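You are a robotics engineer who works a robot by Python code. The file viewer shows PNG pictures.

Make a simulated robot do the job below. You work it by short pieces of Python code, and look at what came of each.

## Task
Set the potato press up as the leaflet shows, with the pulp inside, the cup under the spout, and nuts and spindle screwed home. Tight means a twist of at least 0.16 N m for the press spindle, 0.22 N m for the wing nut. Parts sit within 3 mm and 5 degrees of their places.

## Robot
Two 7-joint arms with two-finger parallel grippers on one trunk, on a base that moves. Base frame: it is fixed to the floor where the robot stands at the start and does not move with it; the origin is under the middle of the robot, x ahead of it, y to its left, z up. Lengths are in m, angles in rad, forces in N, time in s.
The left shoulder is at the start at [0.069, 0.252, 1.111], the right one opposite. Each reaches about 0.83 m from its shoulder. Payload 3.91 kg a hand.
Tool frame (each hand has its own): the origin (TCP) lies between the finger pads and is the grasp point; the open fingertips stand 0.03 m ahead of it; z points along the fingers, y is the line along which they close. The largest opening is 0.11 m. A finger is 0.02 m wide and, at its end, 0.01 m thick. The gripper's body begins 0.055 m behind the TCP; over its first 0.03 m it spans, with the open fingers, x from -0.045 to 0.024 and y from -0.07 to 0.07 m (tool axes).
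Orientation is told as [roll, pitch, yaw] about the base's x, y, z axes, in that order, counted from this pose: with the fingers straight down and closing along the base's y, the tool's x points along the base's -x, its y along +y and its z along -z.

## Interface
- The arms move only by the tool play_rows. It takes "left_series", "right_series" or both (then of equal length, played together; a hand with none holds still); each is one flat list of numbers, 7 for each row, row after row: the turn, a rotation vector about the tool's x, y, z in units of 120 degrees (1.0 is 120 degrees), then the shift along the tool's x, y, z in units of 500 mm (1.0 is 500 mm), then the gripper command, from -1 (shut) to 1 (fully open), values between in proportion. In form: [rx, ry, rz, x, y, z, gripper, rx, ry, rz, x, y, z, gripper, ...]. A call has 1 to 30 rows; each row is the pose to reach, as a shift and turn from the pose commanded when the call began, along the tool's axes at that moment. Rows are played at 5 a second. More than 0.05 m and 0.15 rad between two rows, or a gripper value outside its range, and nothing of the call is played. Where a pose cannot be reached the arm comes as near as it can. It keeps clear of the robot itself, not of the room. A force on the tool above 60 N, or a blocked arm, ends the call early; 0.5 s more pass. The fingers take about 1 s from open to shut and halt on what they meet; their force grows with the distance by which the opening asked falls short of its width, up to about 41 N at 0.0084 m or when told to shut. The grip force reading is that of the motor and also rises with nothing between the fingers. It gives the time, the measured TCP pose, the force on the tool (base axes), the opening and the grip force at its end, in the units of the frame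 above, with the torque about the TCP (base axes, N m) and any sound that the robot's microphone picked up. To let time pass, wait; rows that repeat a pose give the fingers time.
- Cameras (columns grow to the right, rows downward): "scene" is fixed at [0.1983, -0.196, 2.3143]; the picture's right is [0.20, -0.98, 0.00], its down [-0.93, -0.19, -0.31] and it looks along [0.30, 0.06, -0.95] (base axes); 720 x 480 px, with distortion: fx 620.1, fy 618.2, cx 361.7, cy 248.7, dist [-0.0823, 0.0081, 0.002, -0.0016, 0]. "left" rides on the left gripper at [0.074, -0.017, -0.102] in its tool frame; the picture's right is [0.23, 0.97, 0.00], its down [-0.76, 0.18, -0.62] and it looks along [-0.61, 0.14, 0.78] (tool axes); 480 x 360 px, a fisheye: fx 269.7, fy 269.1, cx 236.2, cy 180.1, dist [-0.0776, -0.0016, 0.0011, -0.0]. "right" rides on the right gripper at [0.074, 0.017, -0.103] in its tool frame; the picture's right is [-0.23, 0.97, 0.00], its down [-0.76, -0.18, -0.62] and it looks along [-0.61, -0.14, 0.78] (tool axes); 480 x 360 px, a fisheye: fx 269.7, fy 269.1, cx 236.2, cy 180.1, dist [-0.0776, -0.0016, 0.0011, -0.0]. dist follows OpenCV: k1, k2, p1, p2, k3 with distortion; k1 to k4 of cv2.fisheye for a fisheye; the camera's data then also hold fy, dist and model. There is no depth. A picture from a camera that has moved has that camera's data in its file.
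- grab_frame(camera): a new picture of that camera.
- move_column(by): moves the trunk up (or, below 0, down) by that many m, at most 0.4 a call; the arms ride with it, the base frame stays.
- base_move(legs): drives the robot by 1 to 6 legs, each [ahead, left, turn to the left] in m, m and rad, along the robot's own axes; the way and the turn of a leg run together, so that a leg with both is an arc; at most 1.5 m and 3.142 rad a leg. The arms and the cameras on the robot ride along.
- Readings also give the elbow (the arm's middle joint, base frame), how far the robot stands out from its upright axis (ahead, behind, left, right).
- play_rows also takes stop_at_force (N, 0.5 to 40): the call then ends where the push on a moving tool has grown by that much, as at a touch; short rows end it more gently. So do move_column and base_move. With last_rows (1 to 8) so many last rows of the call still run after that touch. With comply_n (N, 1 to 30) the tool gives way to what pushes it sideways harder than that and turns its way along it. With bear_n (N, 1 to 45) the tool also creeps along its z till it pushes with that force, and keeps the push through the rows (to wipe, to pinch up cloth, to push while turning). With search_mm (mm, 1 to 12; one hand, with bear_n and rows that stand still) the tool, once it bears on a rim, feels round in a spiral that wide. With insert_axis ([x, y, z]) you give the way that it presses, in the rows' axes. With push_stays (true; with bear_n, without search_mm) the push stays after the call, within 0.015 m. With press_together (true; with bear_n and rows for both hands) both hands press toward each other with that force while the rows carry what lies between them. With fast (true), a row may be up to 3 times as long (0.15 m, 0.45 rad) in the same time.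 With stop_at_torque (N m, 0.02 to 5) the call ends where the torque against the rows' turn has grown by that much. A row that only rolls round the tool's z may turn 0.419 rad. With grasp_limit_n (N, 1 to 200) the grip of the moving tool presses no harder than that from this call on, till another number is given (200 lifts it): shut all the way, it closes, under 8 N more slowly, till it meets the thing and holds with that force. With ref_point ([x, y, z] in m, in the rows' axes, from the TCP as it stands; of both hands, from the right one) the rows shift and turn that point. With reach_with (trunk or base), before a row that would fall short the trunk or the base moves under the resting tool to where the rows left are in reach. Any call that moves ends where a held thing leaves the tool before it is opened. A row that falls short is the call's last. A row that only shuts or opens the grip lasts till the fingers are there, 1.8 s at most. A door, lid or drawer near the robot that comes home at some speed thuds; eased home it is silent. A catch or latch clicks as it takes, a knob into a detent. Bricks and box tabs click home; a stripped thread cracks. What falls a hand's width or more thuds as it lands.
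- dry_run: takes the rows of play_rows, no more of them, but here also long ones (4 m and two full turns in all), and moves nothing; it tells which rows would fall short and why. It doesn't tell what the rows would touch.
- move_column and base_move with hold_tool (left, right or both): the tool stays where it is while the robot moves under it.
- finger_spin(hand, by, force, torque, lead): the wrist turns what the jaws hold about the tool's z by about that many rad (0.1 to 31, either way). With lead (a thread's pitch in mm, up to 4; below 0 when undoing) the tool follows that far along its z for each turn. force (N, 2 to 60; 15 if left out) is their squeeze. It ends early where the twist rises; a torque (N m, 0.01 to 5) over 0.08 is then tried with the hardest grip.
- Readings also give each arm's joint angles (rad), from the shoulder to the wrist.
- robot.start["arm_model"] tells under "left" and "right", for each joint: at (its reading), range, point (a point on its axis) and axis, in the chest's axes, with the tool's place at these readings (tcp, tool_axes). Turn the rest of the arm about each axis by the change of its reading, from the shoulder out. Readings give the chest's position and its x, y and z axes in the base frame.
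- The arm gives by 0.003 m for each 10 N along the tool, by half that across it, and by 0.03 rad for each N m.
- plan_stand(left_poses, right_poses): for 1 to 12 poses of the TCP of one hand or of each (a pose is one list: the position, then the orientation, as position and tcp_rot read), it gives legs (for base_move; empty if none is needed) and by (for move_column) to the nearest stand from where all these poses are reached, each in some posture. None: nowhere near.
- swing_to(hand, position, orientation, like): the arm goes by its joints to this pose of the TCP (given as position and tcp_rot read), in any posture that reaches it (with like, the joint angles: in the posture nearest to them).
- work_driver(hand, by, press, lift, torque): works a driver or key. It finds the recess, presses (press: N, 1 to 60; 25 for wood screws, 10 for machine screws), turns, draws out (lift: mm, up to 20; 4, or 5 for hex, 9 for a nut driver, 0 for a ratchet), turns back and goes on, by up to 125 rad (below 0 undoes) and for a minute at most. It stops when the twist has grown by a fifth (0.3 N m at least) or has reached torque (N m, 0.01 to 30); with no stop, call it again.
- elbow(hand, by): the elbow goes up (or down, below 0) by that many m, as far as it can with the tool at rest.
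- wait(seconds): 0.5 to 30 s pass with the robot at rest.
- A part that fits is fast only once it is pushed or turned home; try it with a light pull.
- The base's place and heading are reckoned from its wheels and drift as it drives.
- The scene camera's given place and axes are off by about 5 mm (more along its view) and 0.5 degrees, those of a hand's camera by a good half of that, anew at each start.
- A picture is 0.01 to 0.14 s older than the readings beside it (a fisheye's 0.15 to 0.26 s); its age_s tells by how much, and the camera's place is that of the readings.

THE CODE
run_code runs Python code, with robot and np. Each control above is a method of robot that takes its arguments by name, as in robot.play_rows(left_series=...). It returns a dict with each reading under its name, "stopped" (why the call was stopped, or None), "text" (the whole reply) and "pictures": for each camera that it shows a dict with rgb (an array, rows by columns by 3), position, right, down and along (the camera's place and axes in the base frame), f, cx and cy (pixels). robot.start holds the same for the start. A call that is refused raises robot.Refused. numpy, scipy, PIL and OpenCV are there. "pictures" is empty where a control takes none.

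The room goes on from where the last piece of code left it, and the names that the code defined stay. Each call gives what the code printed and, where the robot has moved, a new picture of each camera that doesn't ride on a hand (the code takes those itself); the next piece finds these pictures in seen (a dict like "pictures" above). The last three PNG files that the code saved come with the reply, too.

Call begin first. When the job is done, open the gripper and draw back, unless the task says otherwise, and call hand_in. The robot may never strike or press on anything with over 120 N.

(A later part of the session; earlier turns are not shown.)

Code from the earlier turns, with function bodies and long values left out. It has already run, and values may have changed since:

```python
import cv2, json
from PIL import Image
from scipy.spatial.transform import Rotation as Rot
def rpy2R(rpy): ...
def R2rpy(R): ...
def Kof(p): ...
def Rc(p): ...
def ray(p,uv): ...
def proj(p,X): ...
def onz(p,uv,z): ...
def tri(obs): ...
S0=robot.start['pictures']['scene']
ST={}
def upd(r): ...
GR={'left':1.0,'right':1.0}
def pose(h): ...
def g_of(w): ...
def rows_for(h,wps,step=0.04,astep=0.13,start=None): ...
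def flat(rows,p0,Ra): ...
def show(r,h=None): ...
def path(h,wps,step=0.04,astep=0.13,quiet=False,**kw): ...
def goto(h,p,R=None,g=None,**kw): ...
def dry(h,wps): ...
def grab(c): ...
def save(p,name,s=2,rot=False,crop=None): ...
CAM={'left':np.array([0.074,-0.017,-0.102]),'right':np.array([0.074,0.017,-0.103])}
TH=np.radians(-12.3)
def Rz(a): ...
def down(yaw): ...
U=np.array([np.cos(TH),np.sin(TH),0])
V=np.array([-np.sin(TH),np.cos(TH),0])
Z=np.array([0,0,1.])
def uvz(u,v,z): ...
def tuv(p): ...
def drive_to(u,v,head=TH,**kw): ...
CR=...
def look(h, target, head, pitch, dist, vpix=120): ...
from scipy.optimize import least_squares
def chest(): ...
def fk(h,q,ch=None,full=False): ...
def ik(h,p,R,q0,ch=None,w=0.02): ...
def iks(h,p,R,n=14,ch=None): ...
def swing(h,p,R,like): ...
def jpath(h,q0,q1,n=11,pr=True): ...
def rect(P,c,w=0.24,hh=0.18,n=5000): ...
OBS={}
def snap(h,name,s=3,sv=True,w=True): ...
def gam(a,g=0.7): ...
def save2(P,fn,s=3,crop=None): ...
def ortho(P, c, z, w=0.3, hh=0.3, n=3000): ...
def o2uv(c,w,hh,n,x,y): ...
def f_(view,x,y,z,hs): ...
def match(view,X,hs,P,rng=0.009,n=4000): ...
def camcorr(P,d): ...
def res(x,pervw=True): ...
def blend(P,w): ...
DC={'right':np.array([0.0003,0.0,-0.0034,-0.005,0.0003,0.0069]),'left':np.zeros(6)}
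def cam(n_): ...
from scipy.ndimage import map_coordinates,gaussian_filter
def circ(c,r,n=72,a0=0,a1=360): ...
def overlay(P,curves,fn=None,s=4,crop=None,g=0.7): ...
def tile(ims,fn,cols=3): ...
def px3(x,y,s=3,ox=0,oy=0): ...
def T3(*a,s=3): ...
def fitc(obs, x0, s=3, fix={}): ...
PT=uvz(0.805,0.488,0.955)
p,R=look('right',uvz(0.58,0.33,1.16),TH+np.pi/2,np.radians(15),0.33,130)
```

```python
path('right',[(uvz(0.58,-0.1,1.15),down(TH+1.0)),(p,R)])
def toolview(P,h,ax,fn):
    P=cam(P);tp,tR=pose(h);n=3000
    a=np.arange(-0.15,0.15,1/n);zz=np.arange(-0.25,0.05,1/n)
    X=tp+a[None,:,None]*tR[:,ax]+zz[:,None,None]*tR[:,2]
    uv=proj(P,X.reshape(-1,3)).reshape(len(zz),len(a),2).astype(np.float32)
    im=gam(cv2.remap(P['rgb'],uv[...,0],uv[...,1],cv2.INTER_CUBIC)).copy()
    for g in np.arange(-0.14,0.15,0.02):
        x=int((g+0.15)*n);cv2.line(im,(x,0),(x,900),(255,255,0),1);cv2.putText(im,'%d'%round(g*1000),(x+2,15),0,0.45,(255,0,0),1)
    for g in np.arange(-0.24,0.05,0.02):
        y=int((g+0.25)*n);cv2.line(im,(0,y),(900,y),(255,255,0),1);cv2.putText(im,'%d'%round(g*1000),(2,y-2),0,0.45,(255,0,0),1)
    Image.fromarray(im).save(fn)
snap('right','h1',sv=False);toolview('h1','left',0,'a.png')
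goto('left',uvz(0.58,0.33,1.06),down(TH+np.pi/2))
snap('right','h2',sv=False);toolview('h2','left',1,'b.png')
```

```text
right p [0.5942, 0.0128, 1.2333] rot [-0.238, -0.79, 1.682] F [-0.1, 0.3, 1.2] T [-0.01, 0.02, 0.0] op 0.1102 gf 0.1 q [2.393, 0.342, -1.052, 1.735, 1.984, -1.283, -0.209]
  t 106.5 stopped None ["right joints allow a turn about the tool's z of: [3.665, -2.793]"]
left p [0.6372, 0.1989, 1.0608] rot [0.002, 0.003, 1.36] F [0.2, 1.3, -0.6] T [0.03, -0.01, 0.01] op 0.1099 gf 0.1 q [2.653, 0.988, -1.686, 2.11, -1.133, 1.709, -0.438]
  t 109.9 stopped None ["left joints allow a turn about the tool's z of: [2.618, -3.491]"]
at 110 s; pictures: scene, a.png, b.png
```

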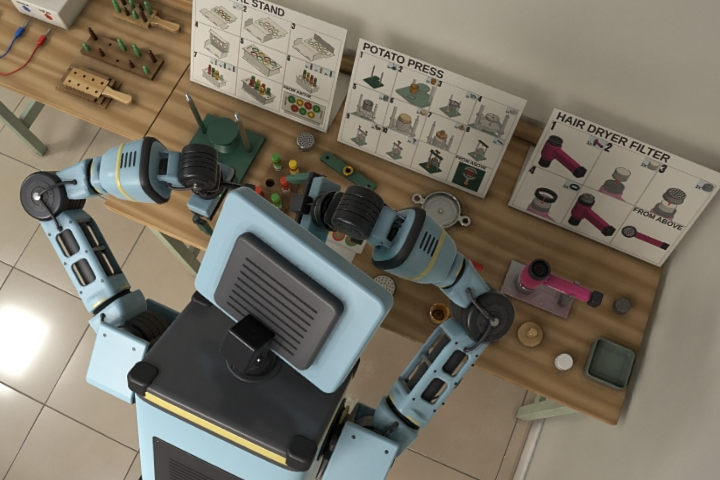

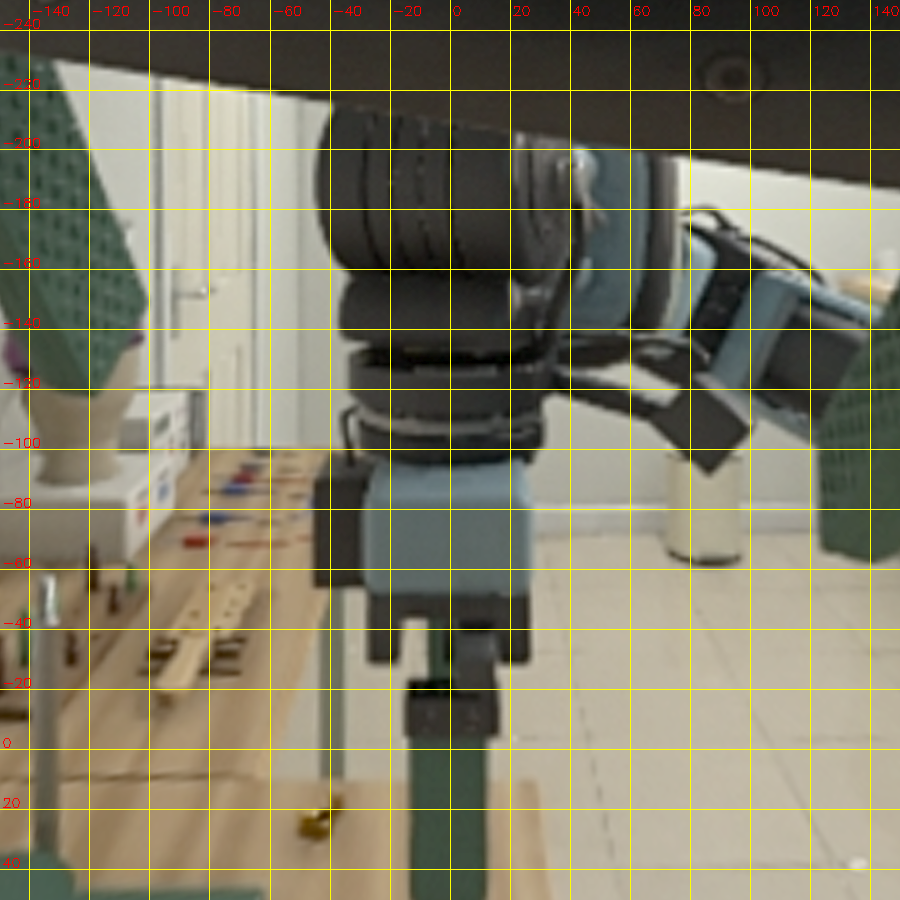

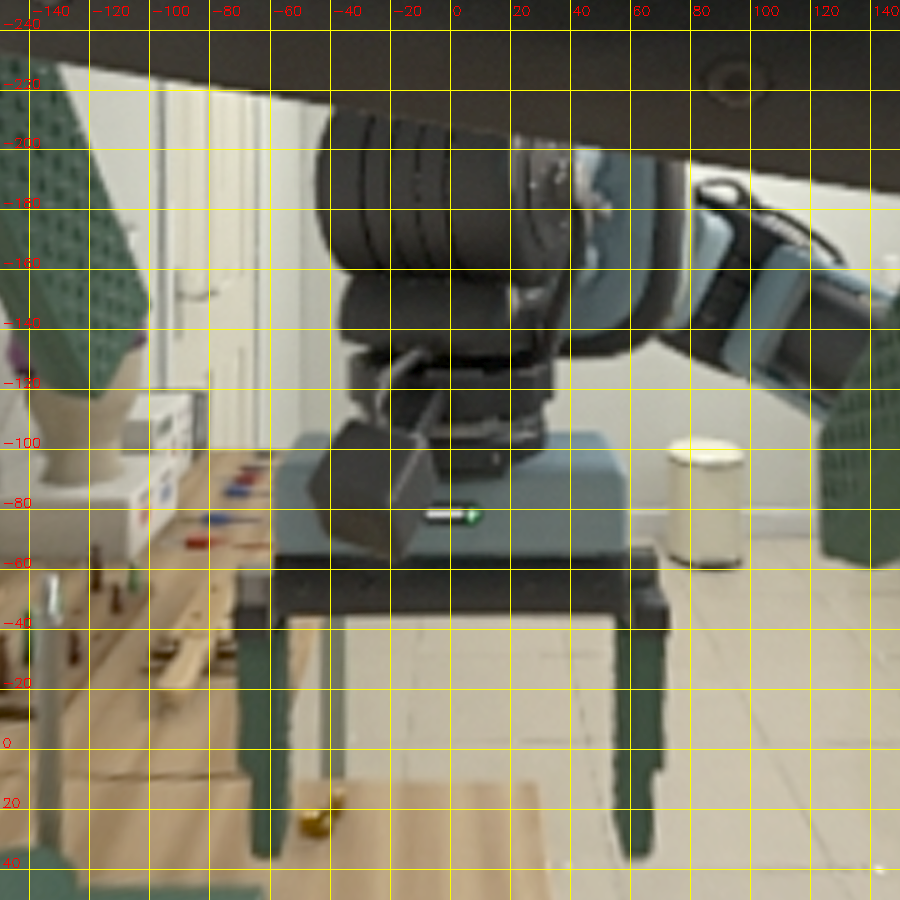

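```python
goto('left',uvz(0.52,0.42,1.12),down(TH+0.3),quiet=True)
path('right',[(uvz(0.58,-0.1,1.12),down(TH+1.0)),(uvz(0.59,-0.204,1.0),down(TH)),(uvz(0.59,-0.204,0.93),down(TH))])
snap('right','cup1')
overlay('cup1',[circ((0.6035,-0.2043,0.8624),0.0237),circ((0.6035,-0.2043,0.82),0.021)],'a.png',s=8);
```

```text
right p [0.5355, -0.3261, 0.9293] rot [0.004, -0.001, -0.215] F [-0.4, -0.4, -0.3] T [0.0, 0.01, 0.01] op 0.1102 gf 0.0 q [2.229, 1.129, -1.648, 2.201, 1.644, -1.571, 1.073]
  t 116.9 stopped None ["right joints allow a turn about the tool's z of: [1.92, -4.014]"]
at 117 s; pictures: scene, cup1.png, a.png
```

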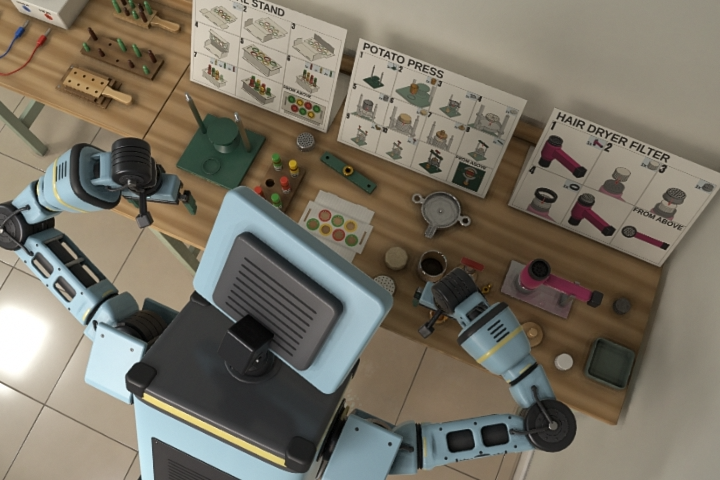

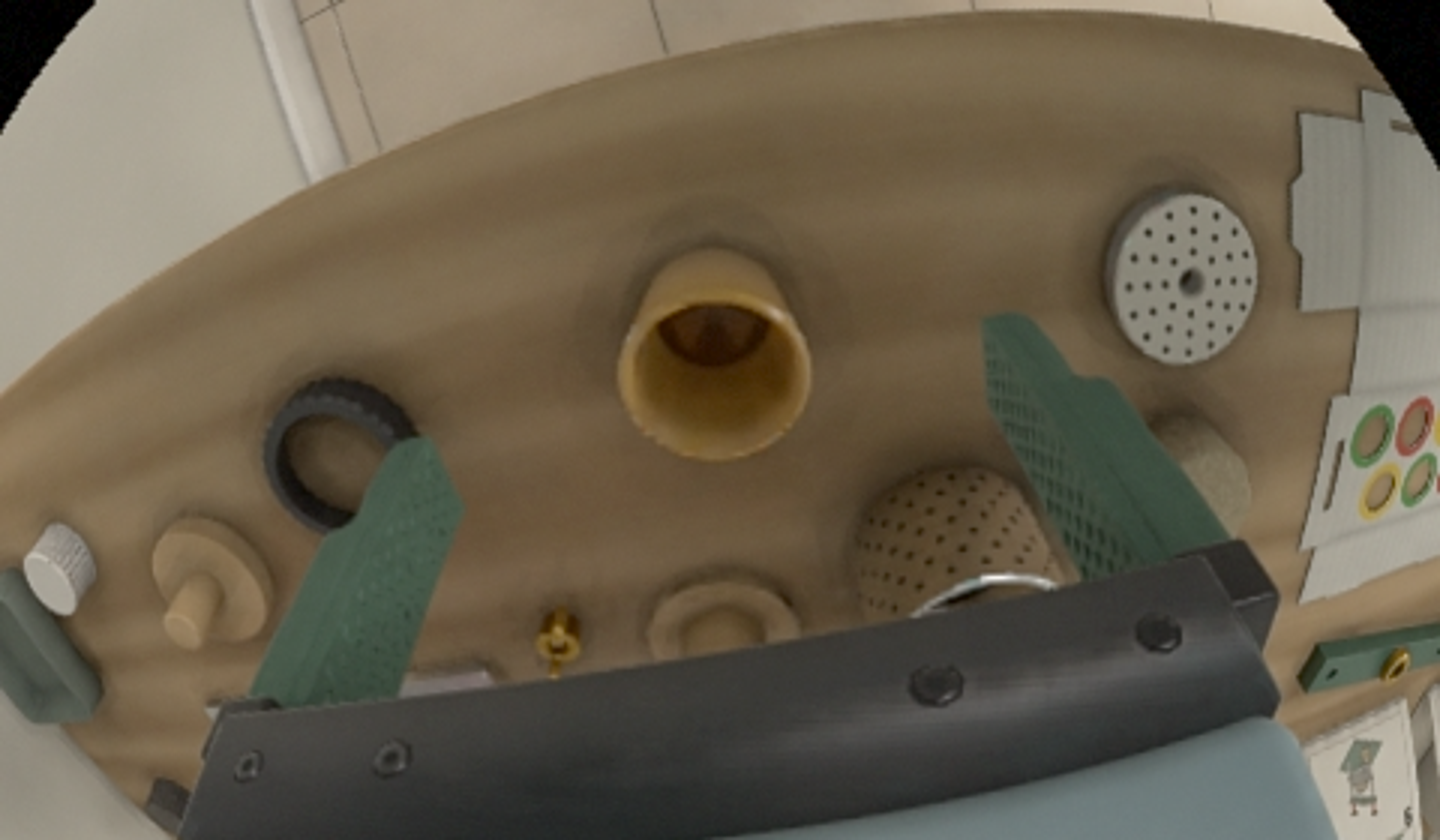

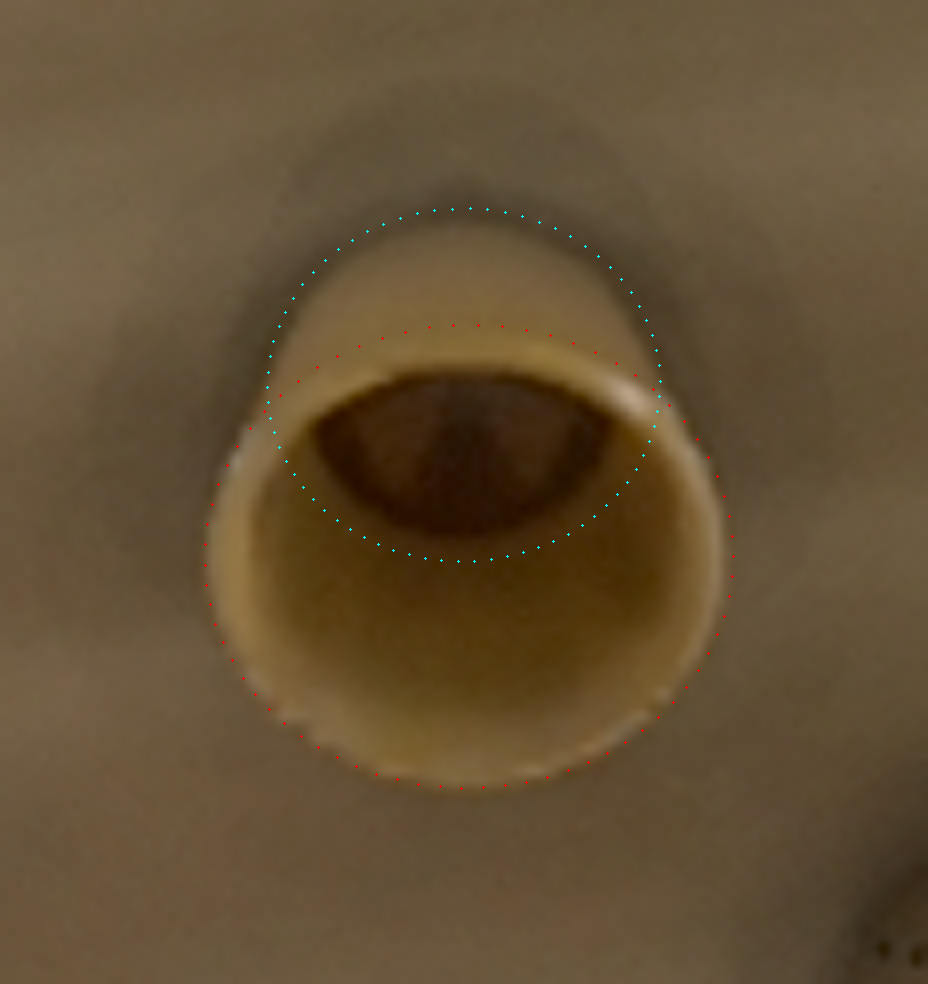

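```python
CMD={h:pose(h) for h in('left','right')}
def resync(h=None):
    for k in ([h] if h else ['left','right']): CMD[k]=pose(k)
def slerp(Ra,Rb,t): return Ra@Rot.from_rotvec(t*Rot.from_matrix(Ra.T@Rb).as_rotvec()).as_matrix()
def show(r,h=None):
    for h in ([h] if h else ['left','right']):
        rp=np.array(r[h+'_tcp_rot']);Fo=tuv(np.array(r[h+'_contact_force']));Tq=tuv(np.array(r[h+'_torque']))
        print(h,'uvz',tuv(np.array(r[h+'_position'])),'rp',rp[:2],'yaw-TH %.3f'%(rp[2]-TH),'F',Fo.round(1),'T',Tq.round(2),'op',r[h+'_opening'],'gf',r[h+'_grasp_force'],'q',r[h+'_joint angles'])
    known=('time_s','left_','right_','trunk travel','robot x','stands out','chest ')
    print('  t',r['time_s'],'stopped',r['stopped'],[l for l in r['text'].split('\n') if not l.startswith(known)])
def path(h,wps,step=0.04,astep=0.13,quiet=False,alpha=0.3,**kw):
    rows=rows_for(h,wps,step,astep,start=CMD[h]); p0,Ra=CMD[h]
    while rows:
        ch=rows[:30];rows=rows[30:]
        r=upd(robot.play_rows(**{h+'_series':flat(ch,p0,Ra)},**kw)); GR[h]=ch[-1][2]
        p0,Ra=ch[-1][0],ch[-1][1]
        if r['stopped']: break
    pm,Rm=pose(h)
    if r['stopped'] or np.linalg.norm(pm-p0)>0.005 or 'bear_n' in kw or 'comply_n' in kw:
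        if not r['stopped'] and np.linalg.norm(pm-p0)>0.005: print('OFF by',tuv(pm-p0))
        CMD[h]=(pm,Rm)
    else: CMD[h]=(p0+alpha*(pm-p0),slerp(Ra,Rm,alpha))
    if not quiet or r['stopped']: show(r,h)
    return r
def goto(h,p,R=None,g=None,**kw): return path(h,[(p,R,g)],**kw)
def rel(h,du=0,dv=0,dz=0,dyaw=0,g=None,**kw):
    p,R=CMD[h];kw.setdefault('alpha',0);return goto(h,p+uvz(du,dv,dz),Rz(dyaw)@R,g,**kw)
def grip(h,w,lim=None,n=1,**kw):
    g=-1. if w<=0 else g_of(w)
    if lim: kw['grasp_limit_n']=lim
    r=upd(robot.play_rows(**{h+'_series':([0,0,0,0,0,0,g]*n)},**kw));GR[h]=g;show(r,h);return r
def snap(h,name,s=3,sv=True,w=True):
    if w: upd(robot.wait(seconds=0.5))
    P=grab(h);P=dict(P);P['hand']=h;P['tp'],P['tR']=pose(h);P['cp'],P['cR']=CMD[h];P['base']=list(ST['robot x, y, heading']);P['op']=ST[h+'_opening'];OBS[name]=P
    if sv: save2(P,name+'.png',s)
    return P
def camat(P,p,R):
    h=P['hand'];Q=dict(P);Q['position']=p+R@CAM[h];Q['right'],Q['down'],Q['along']=(R@CR[h]).T;Q=camcorr(Q,DC[h]);Q['done']=True;return Q
def camc(n_):
    P=OBS[n_];b=blend(P,0.55);Rm=Rc(b)@CR[P['hand']].T
    return camat(P,P['cp'],slerp(P['cR'],Rm,0.5))
def drive_to(u,v,head=TH,**kw):
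    x,y,h=ST['robot x, y, heading']; t=uvz(u,v,0)[:2]-np.array([x,y])
    dh=head-h; legs=[]
    if abs(dh)>0.02: legs.append([0,0,float(dh)]); h=head
    a=np.array([[np.cos(h),np.sin(h)],[-np.sin(h),np.cos(h)]])@t
    legs.append([float(a[0]),float(a[1]),0])
    r=upd(robot.base_move(legs=legs,**kw)); resync(); show(r); x,y,h=r['robot x, y, heading'];print('base',tuv(np.array([x,y,0])),h-TH,r['stands out'],r['chest position']); return r
goto('right',uvz(0.6033,-0.2043,0.93),down(TH),g=g_of(0.075),quiet=True)
goto('right',uvz(0.6033,-0.2043,0.868),down(TH),step=0.015)
grip('right',0,lim=12,n=3)
snap('right','cup2');
```

```text
right uvz [ 0.602  -0.204   0.8675] rp [0.002 0.   ] yaw-TH 0.002 F [0.3 0.3 0. ] T [0.02 0.   0.03] op 0.0749 gf 0.0 q [2.093, 1.107, -1.695, 2.161, 1.499, -1.463, 1.061]
  t 119.6 stopped None ["right joints allow a turn about the tool's z of: [1.92, -4.014]"]
right uvz [ 0.6019 -0.2041  0.8675] rp [0.002 0.   ] yaw-TH 0.002 F [0.2 0.1 0.1] T [ 0.03  0.02 -0.01] op 0.0449 gf 11.3 q [2.093, 1.107, -1.695, 2.161, 1.499, -1.463, 1.061]
  t 122.5 stopped None ["right joints allow a turn about the tool's z of: [1.92, -4.014]"]
at 123 s; pictures: scene, cup2.png
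```

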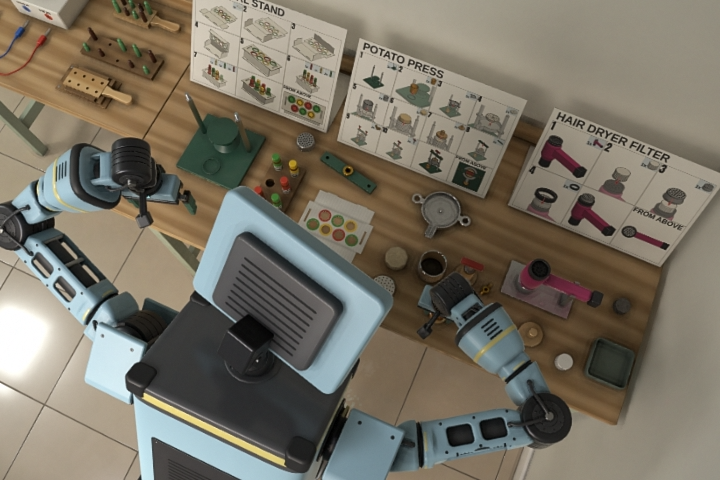

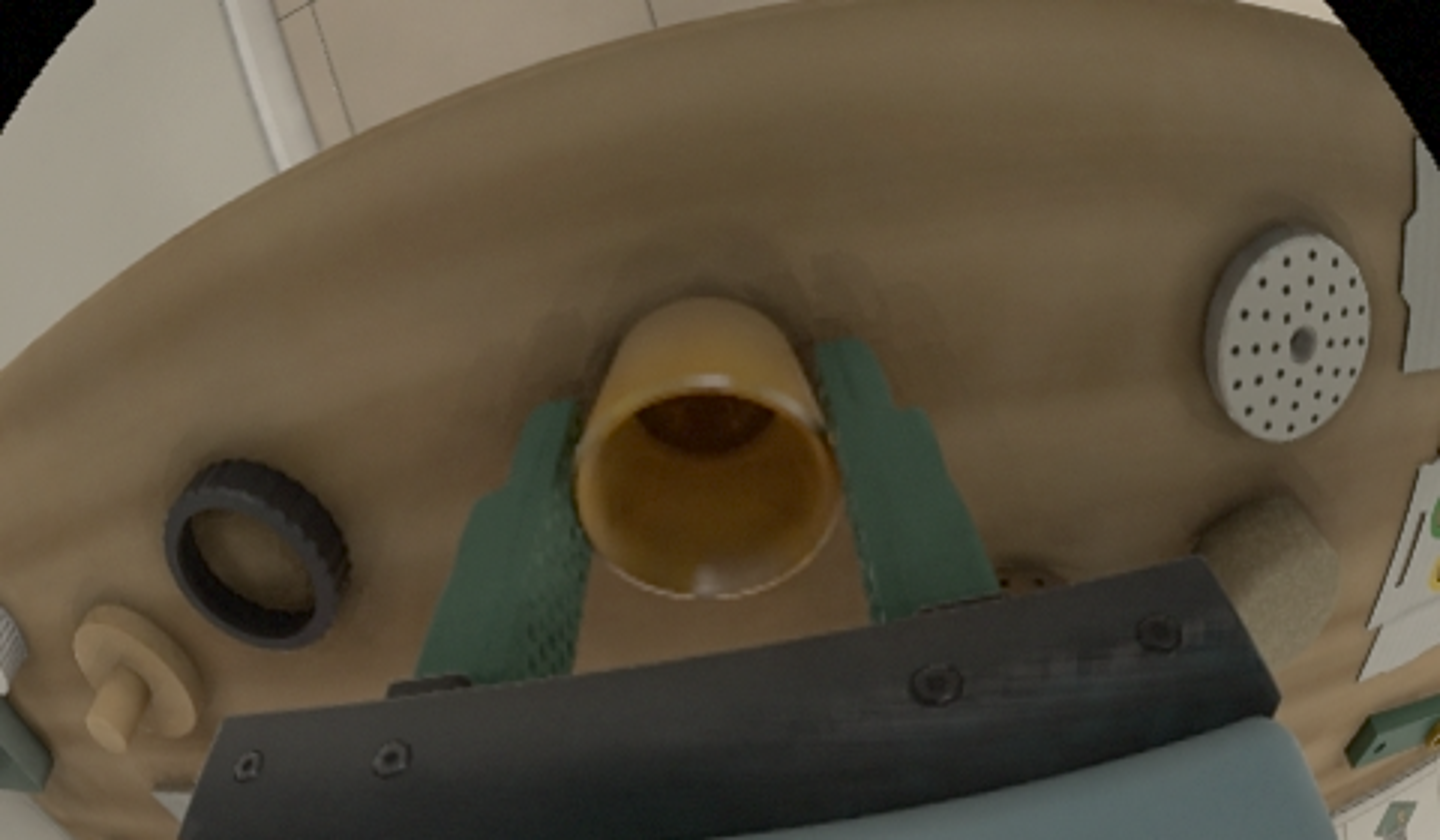

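```python
path('right',[(uvz(0.603,-0.2043,0.95),down(TH)),(uvz(0.58,-0.12,1.06),down(TH))],step=0.03)
drive_to(0.19,0.58)
snap('right','q1');
```

```text
right uvz [ 0.5918 -0.1672  0.9983] rp [-0.005 -0.005] yaw-TH 0.001 F [ 0.3 -0.  -1.1] T [0.01 0.   0.05] op 0.0276 gf 0.0 q [2.344, 1.0, -1.552, 2.168, 1.805, -1.686, 1.185]
  t 124.8 stopped stopped in row 7 (right hand): the held thing left the tool; the commanded pose is now the measured one ["right joints allow a turn about the tool's z of: [1.745, -4.189]", 'stopped in row 7 (right hand): the held thing left the tool; the commanded pose is now the measured one']
left uvz [0.5294 0.9286 1.1192] rp [-0.004 -0.004] yaw-TH 0.293 F [-0.4  0.4 -0.1] T [ 0.01 -0.01 -0.03] op 0.1099 gf 0.1 q [2.663, 1.262, -1.459, 2.152, -1.031, 1.995, -1.831]
right uvz [0.5997 0.34   0.9985] rp [-0.001 -0.005] yaw-TH -0.003 F [ 1.   0.8 -1.2] T [-0.    0.02  0.  ] op 0.0 gf 30.0 q [2.344, 1.005, -1.55, 2.168, 1.806, -1.684, 1.182]
  t 129.6 stopped None []
base [0.1859 0.5851 0.    ] -0.004324502004697445 [0.461, 0.304, 0.629, 0.58] [0.3595, 0.5238, 1.1062]
at 130 s; pictures: scene, q1.png
```

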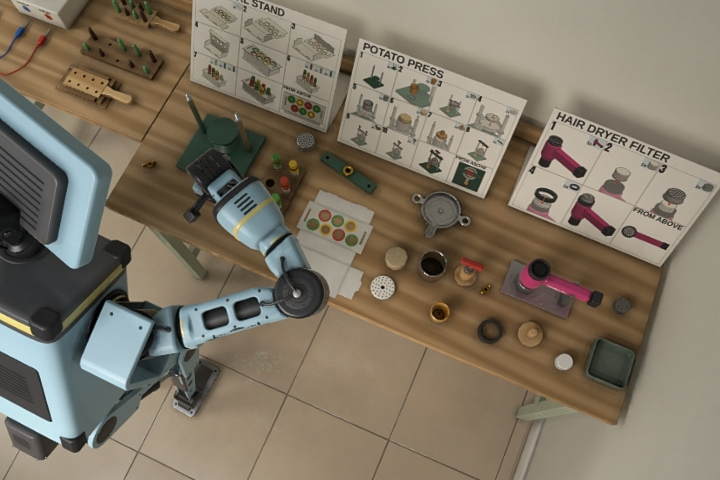

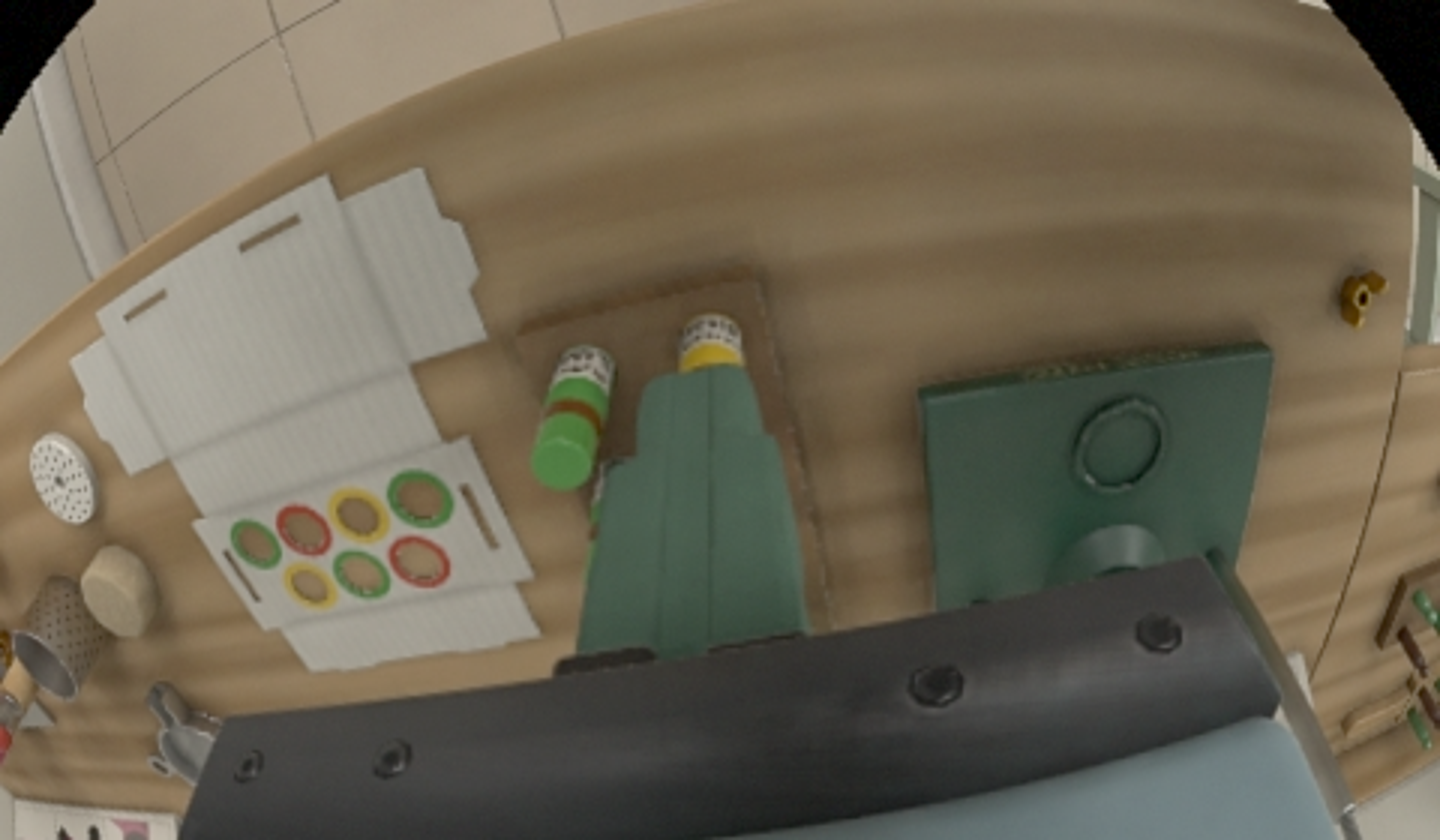

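```python
S1=seen['scene']
ims=[cv2.resize(gam(P['rgb'])[235:350,360:550],None,fx=5,fy=5,interpolation=cv2.INTER_CUBIC) for P in(S0,S1)]
tile(ims,'a.png',2)
```

```text
at 130 s; pictures: a.png
```

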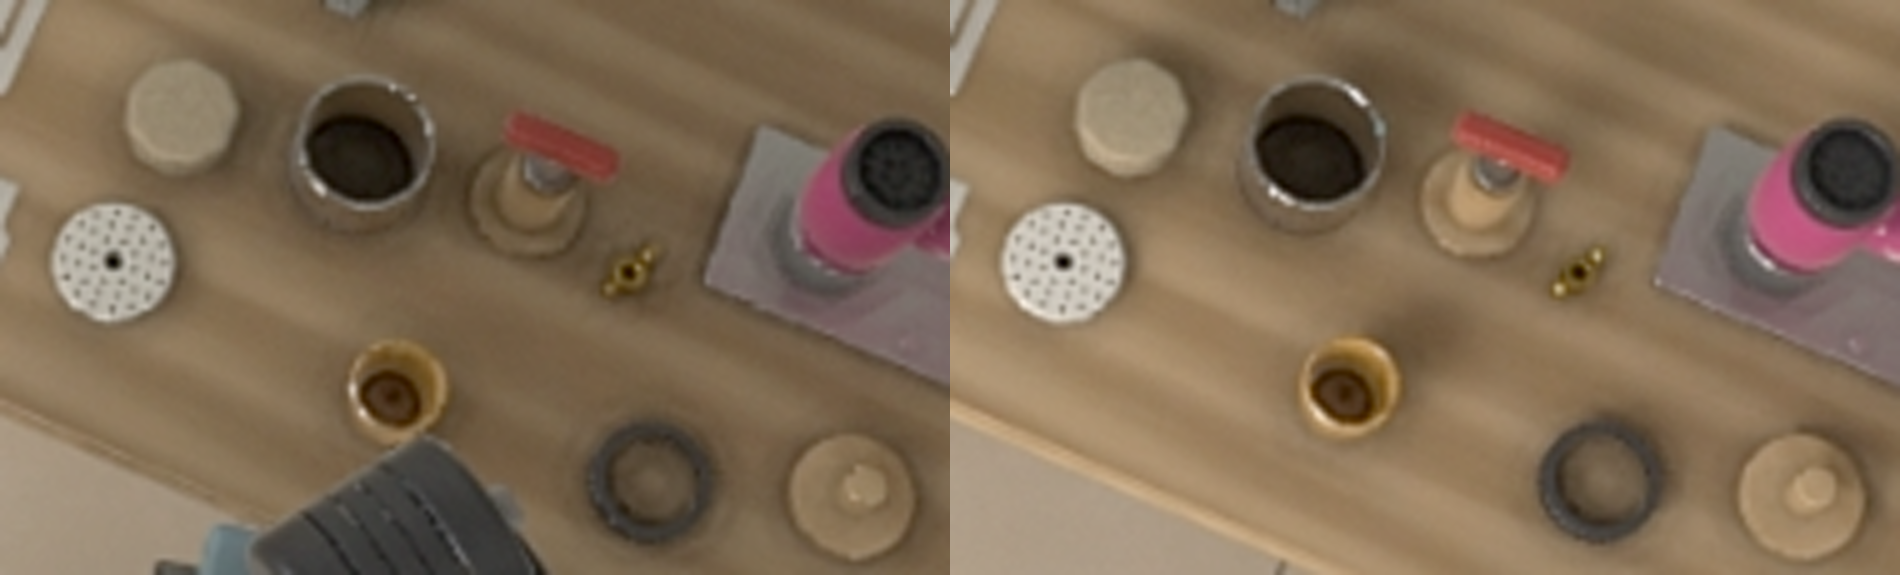

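```python
class Stop(Exception): pass
def chk(r):
    if r['stopped']: raise Stop(r['stopped'])
    return r
chk(goto('right',uvz(0.68,0.487,1.06),down(TH+0.2),g=1.0))
snap('right','q2')
def press_curves(pc,ya):
    c,s=np.cos(ya),np.sin(ya)
    def L(a,b,z): return (pc[0]+a*c-b*s,pc[1]+a*s+b*c,z)
    def seg(a,b,n=30): return np.linspace(uvz(*L(*a)),uvz(*L(*b)),n)
    x0,x1,w,zt=-0.1165,0.054,0.0877,0.8368
    plate=np.vstack([seg((x0,-w,zt),(x0,w,zt)),seg((x0,w,zt),(x1,w,zt)),seg((x1,w,zt),(x1,-w,zt)),seg((x1,-w,zt),(x0,-w,zt))])
    posts=np.vstack([circ(L(0,b,z),r,16) for b in(-0.068,0.068) for z,r in((1.0035,0.006),(1.0275,0.004),(0.8368,0.006))])
    return [plate,circ(L(0,0,0.8915),0.04),circ(L(-0.081,0,0.8385),0.0235),posts]
PC=np.array([0.8097,0.4866]);PY=-0.008
overlay('q2',press_curves(PC,PY),'a.png',s=6);
```

```text
right uvz [0.6788 0.4905 1.0599] rp [-0.004  0.   ] yaw-TH 0.197 F [-0.1  1.2  0.1] T [-0.01  0.01  0.02] op 0.1099 gf 0.1 q [2.389, 0.459, -1.496, 1.669, 1.854, -1.747, 1.047]
  t 131.6 stopped None ["right joints allow a turn about the tool's z of: [2.269, -4.014]"]
at 132 s; pictures: scene, q2.png, a.png
```

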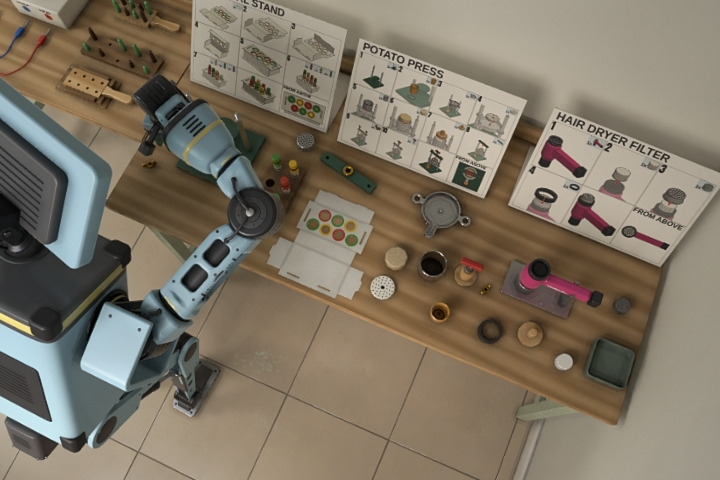

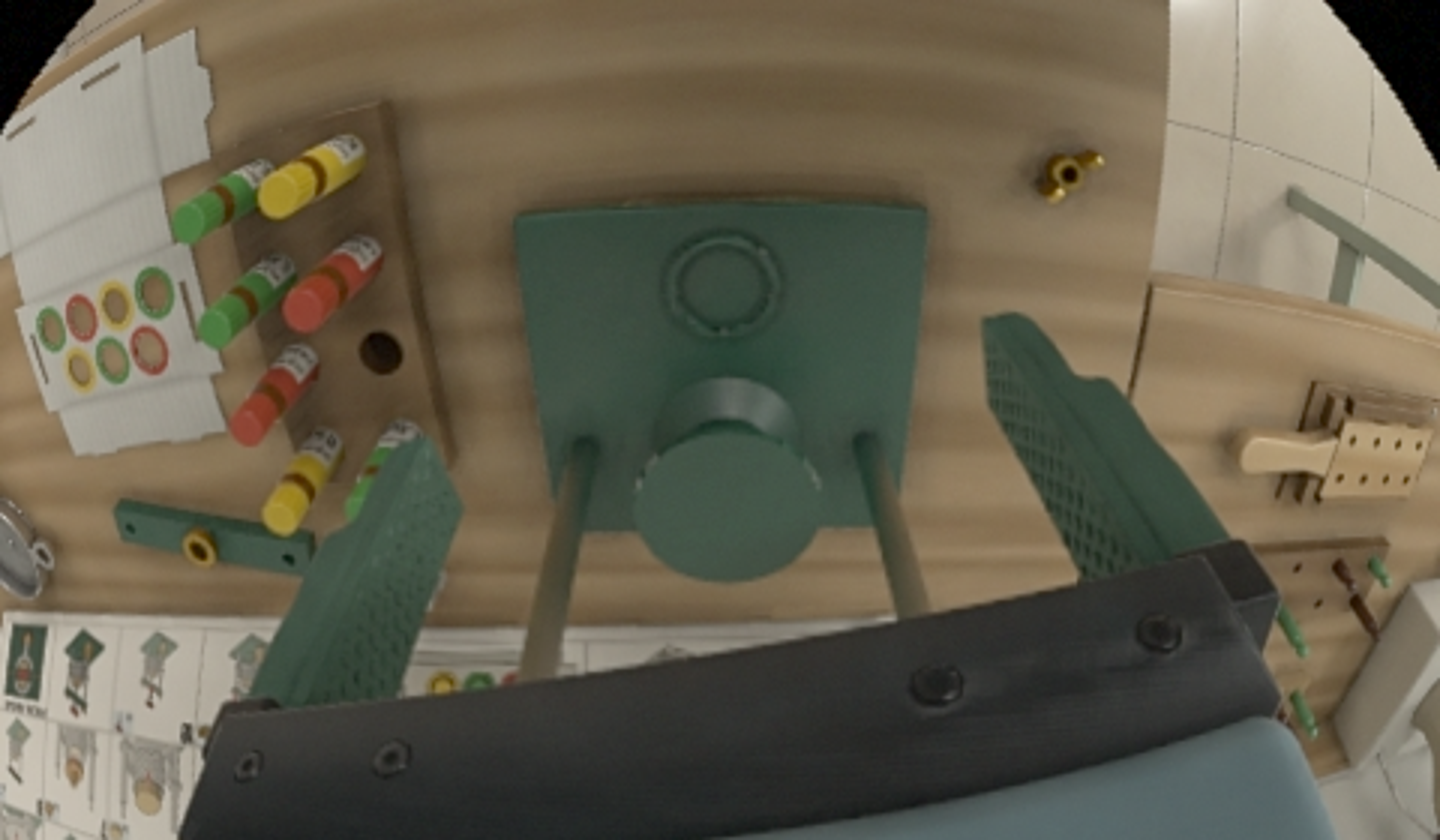

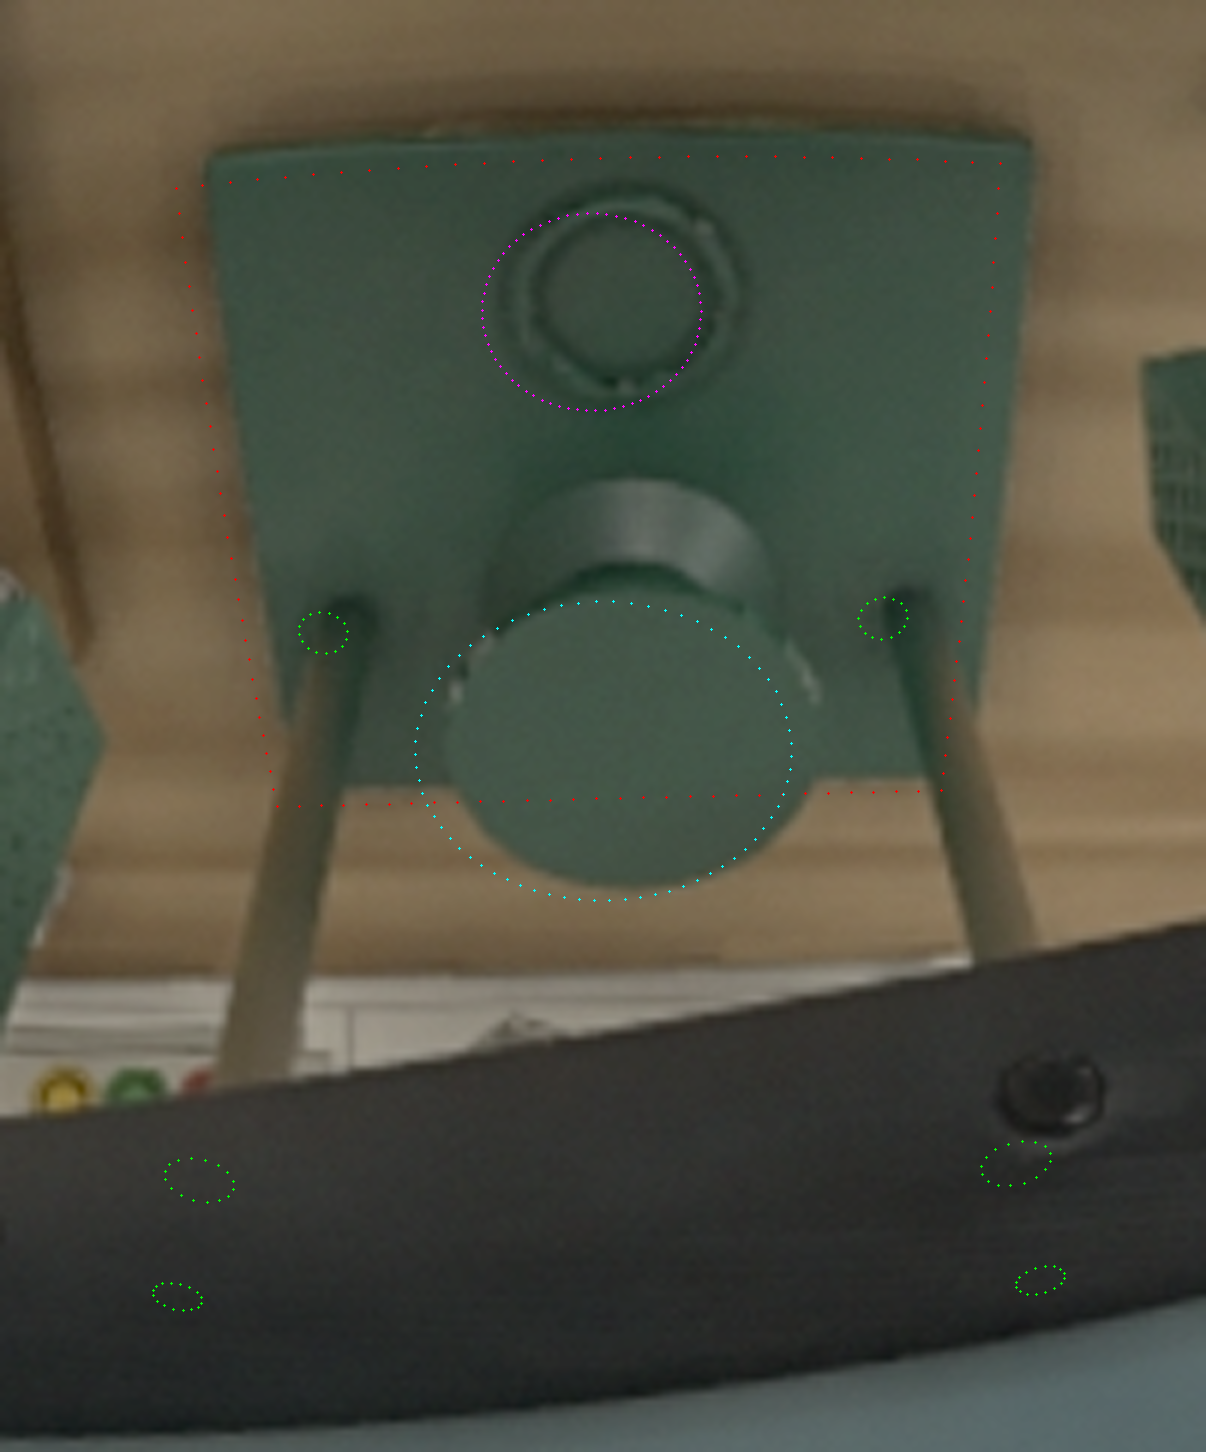

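```python
def Lp(x,a,b,z):
    c,s=np.cos(x[2]),np.sin(x[2]);a=np.asarray(a,float);b=np.asarray(b,float)
    return (x[0]+a*c-b*s)[...,None]*U+(x[1]+a*s+b*c)[...,None]*V+(np.zeros_like(a+b)+z)[...,None]*Z
PL=dict(x0=-0.1165,x1=0.054,w=0.0877,zt=0.8365,zb=0.821)
def plate_edges(x,P,d=PL,off=0.0,n=24):
    cp=tuv(P['position']);c,s=np.cos(x[2]),np.sin(x[2]);ca=(cp[0]-x[0])*c+(cp[1]-x[1])*s;cb=-(cp[0]-x[0])*s+(cp[1]-x[1])*c
    t=np.linspace(0.06,0.94,n);A=d['x0']+(d['x1']-d['x0'])*t;Bb=-d['w']+2*d['w']*t;o=np.ones(n);zf=lambda out:d['zb'] if out else d['zt']
    return np.vstack([Lp(x,o*(d['x0']-off),Bb,zf(ca<d['x0'])),Lp(x,o*(d['x1']+off),Bb,zf(ca>d['x1'])),Lp(x,A,-o*(d['w']+off),zf(cb<-d['w'])),Lp(x,A,o*(d['w']+off),zf(cb>d['w']))])
def green(P):
    a=P['rgb'].astype(float);return gaussian_filter((a[...,1]-a[...,0])/(a[...,1]+a[...,0]+10),0.6)
def find_plate_edges(P,x,rng):
    G=green(P);Lm=gaussian_filter(P['rgb'].astype(float)[...,0],0.5);a=proj(P,plate_edges(x,P));b=proj(P,plate_edges(x,P,off=0.001));nn=b-a;nn/=np.linalg.norm(nn,axis=1,keepdims=True)
    ts=np.arange(-rng,rng+.01,0.25);out=[]
    for i in range(len(a)):
        if not(6<a[i,0]<474 and 4<a[i,1]<250): continue
        sm=lambda Im,t:map_coordinates(Im,[a[i,1]+t*nn[i,1],a[i,0]+t*nn[i,0]],order=1)
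        gi,go=sm(G,ts-1.2),sm(G,ts+1.2);k=np.argmax(gi-go)
        if gi[k]>0.05 and go[k]<-0.025 and 0<k<len(ts)-1:
            t2=ts[k]+np.arange(-1.5,1.51,0.1);g2=sm(Lm,t2+0.6)-sm(Lm,t2-0.6);k2=np.argmax(g2)
            out.append((i,a[i]+t2[k2]*nn[i],nn[i]))
    return out
def loc_press(Ps,x0=None,pr=True):
    x=np.array(PX if x0 is None else x0,float)
    for rng in(14,6,3,2):
        E=[(P,find_plate_edges(P,x,rng)) for P in Ps]
        def f(x):
            r=[]
            for P,e in E:
                a=proj(P,plate_edges(x,P));r+=[(a[i]-q)@n for i,q,n in e]
            return np.array(r)
        s=least_squares(f,x,loss='cauchy',f_scale=0.4 if rng<7 else 1.5,x_scale=[.001,.001,.01]);x=s.x
    if pr: print('press',x,'n per side',[np.bincount([i//24 for i,_,_ in e],minlength=4).tolist() for _,e in E],'med res %.2f'%np.median(np.abs(s.fun)))
    return x,E
PX=np.array([0.8097,0.4866,-0.008])
EE=[]
for n_ in['pr1','pr2','pr3','pr4']:
    x,E=loc_press([cam(n_)]);EE+=E
x,E=loc_press([cam('q2')])
def f(y):
    d=dict(x0=y[0],x1=y[1],w=y[2],zt=y[3],zb=y[4]);xx=[0.8097,y[5],y[6]];r=[]
    for P,e in EE:
        a=proj(P,plate_edges(xx,P,d));r+=[(a[i]-q)@n for i,q,n in e]
    return np.array(r)
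s=least_squares(f,[-0.1165,0.054,0.0877,0.8365,0.821,0.4866,-0.008],loss='soft_l1',f_scale=0.4,x_scale=0.001);print(s.x,np.median(np.abs(s.fun)))
```

```text
press [ 0.8082  0.4869 -0.0051] n per side [[8, 2, 11, 11]] med res 0.37
press [ 0.8075  0.4853 -0.0009] n per side [[0, 2, 12, 8]] med res 0.33
press [ 0.8108  0.4861 -0.0097] n per side [[0, 4, 13, 7]] med res 0.30
press [ 0.8126  0.4864 -0.0002] n per side [[0, 16, 18, 2]] med res 0.24
press [ 0.8056  0.4932 -0.0135] n per side [[23, 9, 20, 21]] med res 0.39
[-0.1228  0.0571  0.0895  0.8334  0.8351  0.4863 -0.0051] 0.31595086203795675
at 132 s; pictures: none, as the robot has not moved
```

```python
def carry(z=1.08):
    x,y,h=ST['robot x, y, heading'];b=tuv(np.array([x,y,0]));return uvz(b[0]+0.40,b[1]-0.19,z)
chk(goto('right',carry(),down(TH),quiet=True))
chk(drive_to(0.19,0.07))
chk(path('right',[(uvz(0.59,-0.204,1.0),down(TH)),(uvz(0.59,-0.204,0.93),down(TH))]))
snap('right','cup3',sv=False)
overlay('cup3',[circ((0.6035,-0.2043,0.8624),0.0232),circ((0.6035,-0.2043,0.82),0.0195),circ((0.6131,-0.0536,0.8282),0.0298)],'a.png',s=6);
```

```text
left uvz [0.5318 0.4047 1.1198] rp [-0.002 -0.004] yaw-TH 0.293 F [ 0.6 -0.3  0.1] T [ 0.01  0.01 -0.02] op 0.1099 gf 0.1 q [2.662, 1.264, -1.461, 2.154, -1.033, 1.993, -1.833]
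right uvz [ 0.589  -0.1269  1.0795] rp [-0.002  0.002] yaw-TH 0.005 F [ 0.2 -0.3 -0.9] T [ 0.03 -0.03  0.  ] op 0.1099 gf 0.1 q [2.478, 0.815, -1.45, 2.08, 2.005, -1.782, 1.326]
  t 138.1 stopped None []
base [0.1885 0.0666 0.    ] 0.004675497995302563 [0.445, 0.304, 0.629, 0.541] [0.2507, 0.0107, 1.107]
right uvz [ 0.5877 -0.2015  0.9294] rp [-0.002  0.002] yaw-TH 0.005 F [ 0.4 -0.2 -0.1] T [-0.    0.02  0.01] op 0.1099 gf 0.0 q [2.231, 1.098, -1.646, 2.255, 1.649, -1.571, 1.152]
  t 139.7 stopped None ["right joints allow a turn about the tool's z of: [1.745, -4.014]"]
at 140 s; pictures: scene, a.png
```

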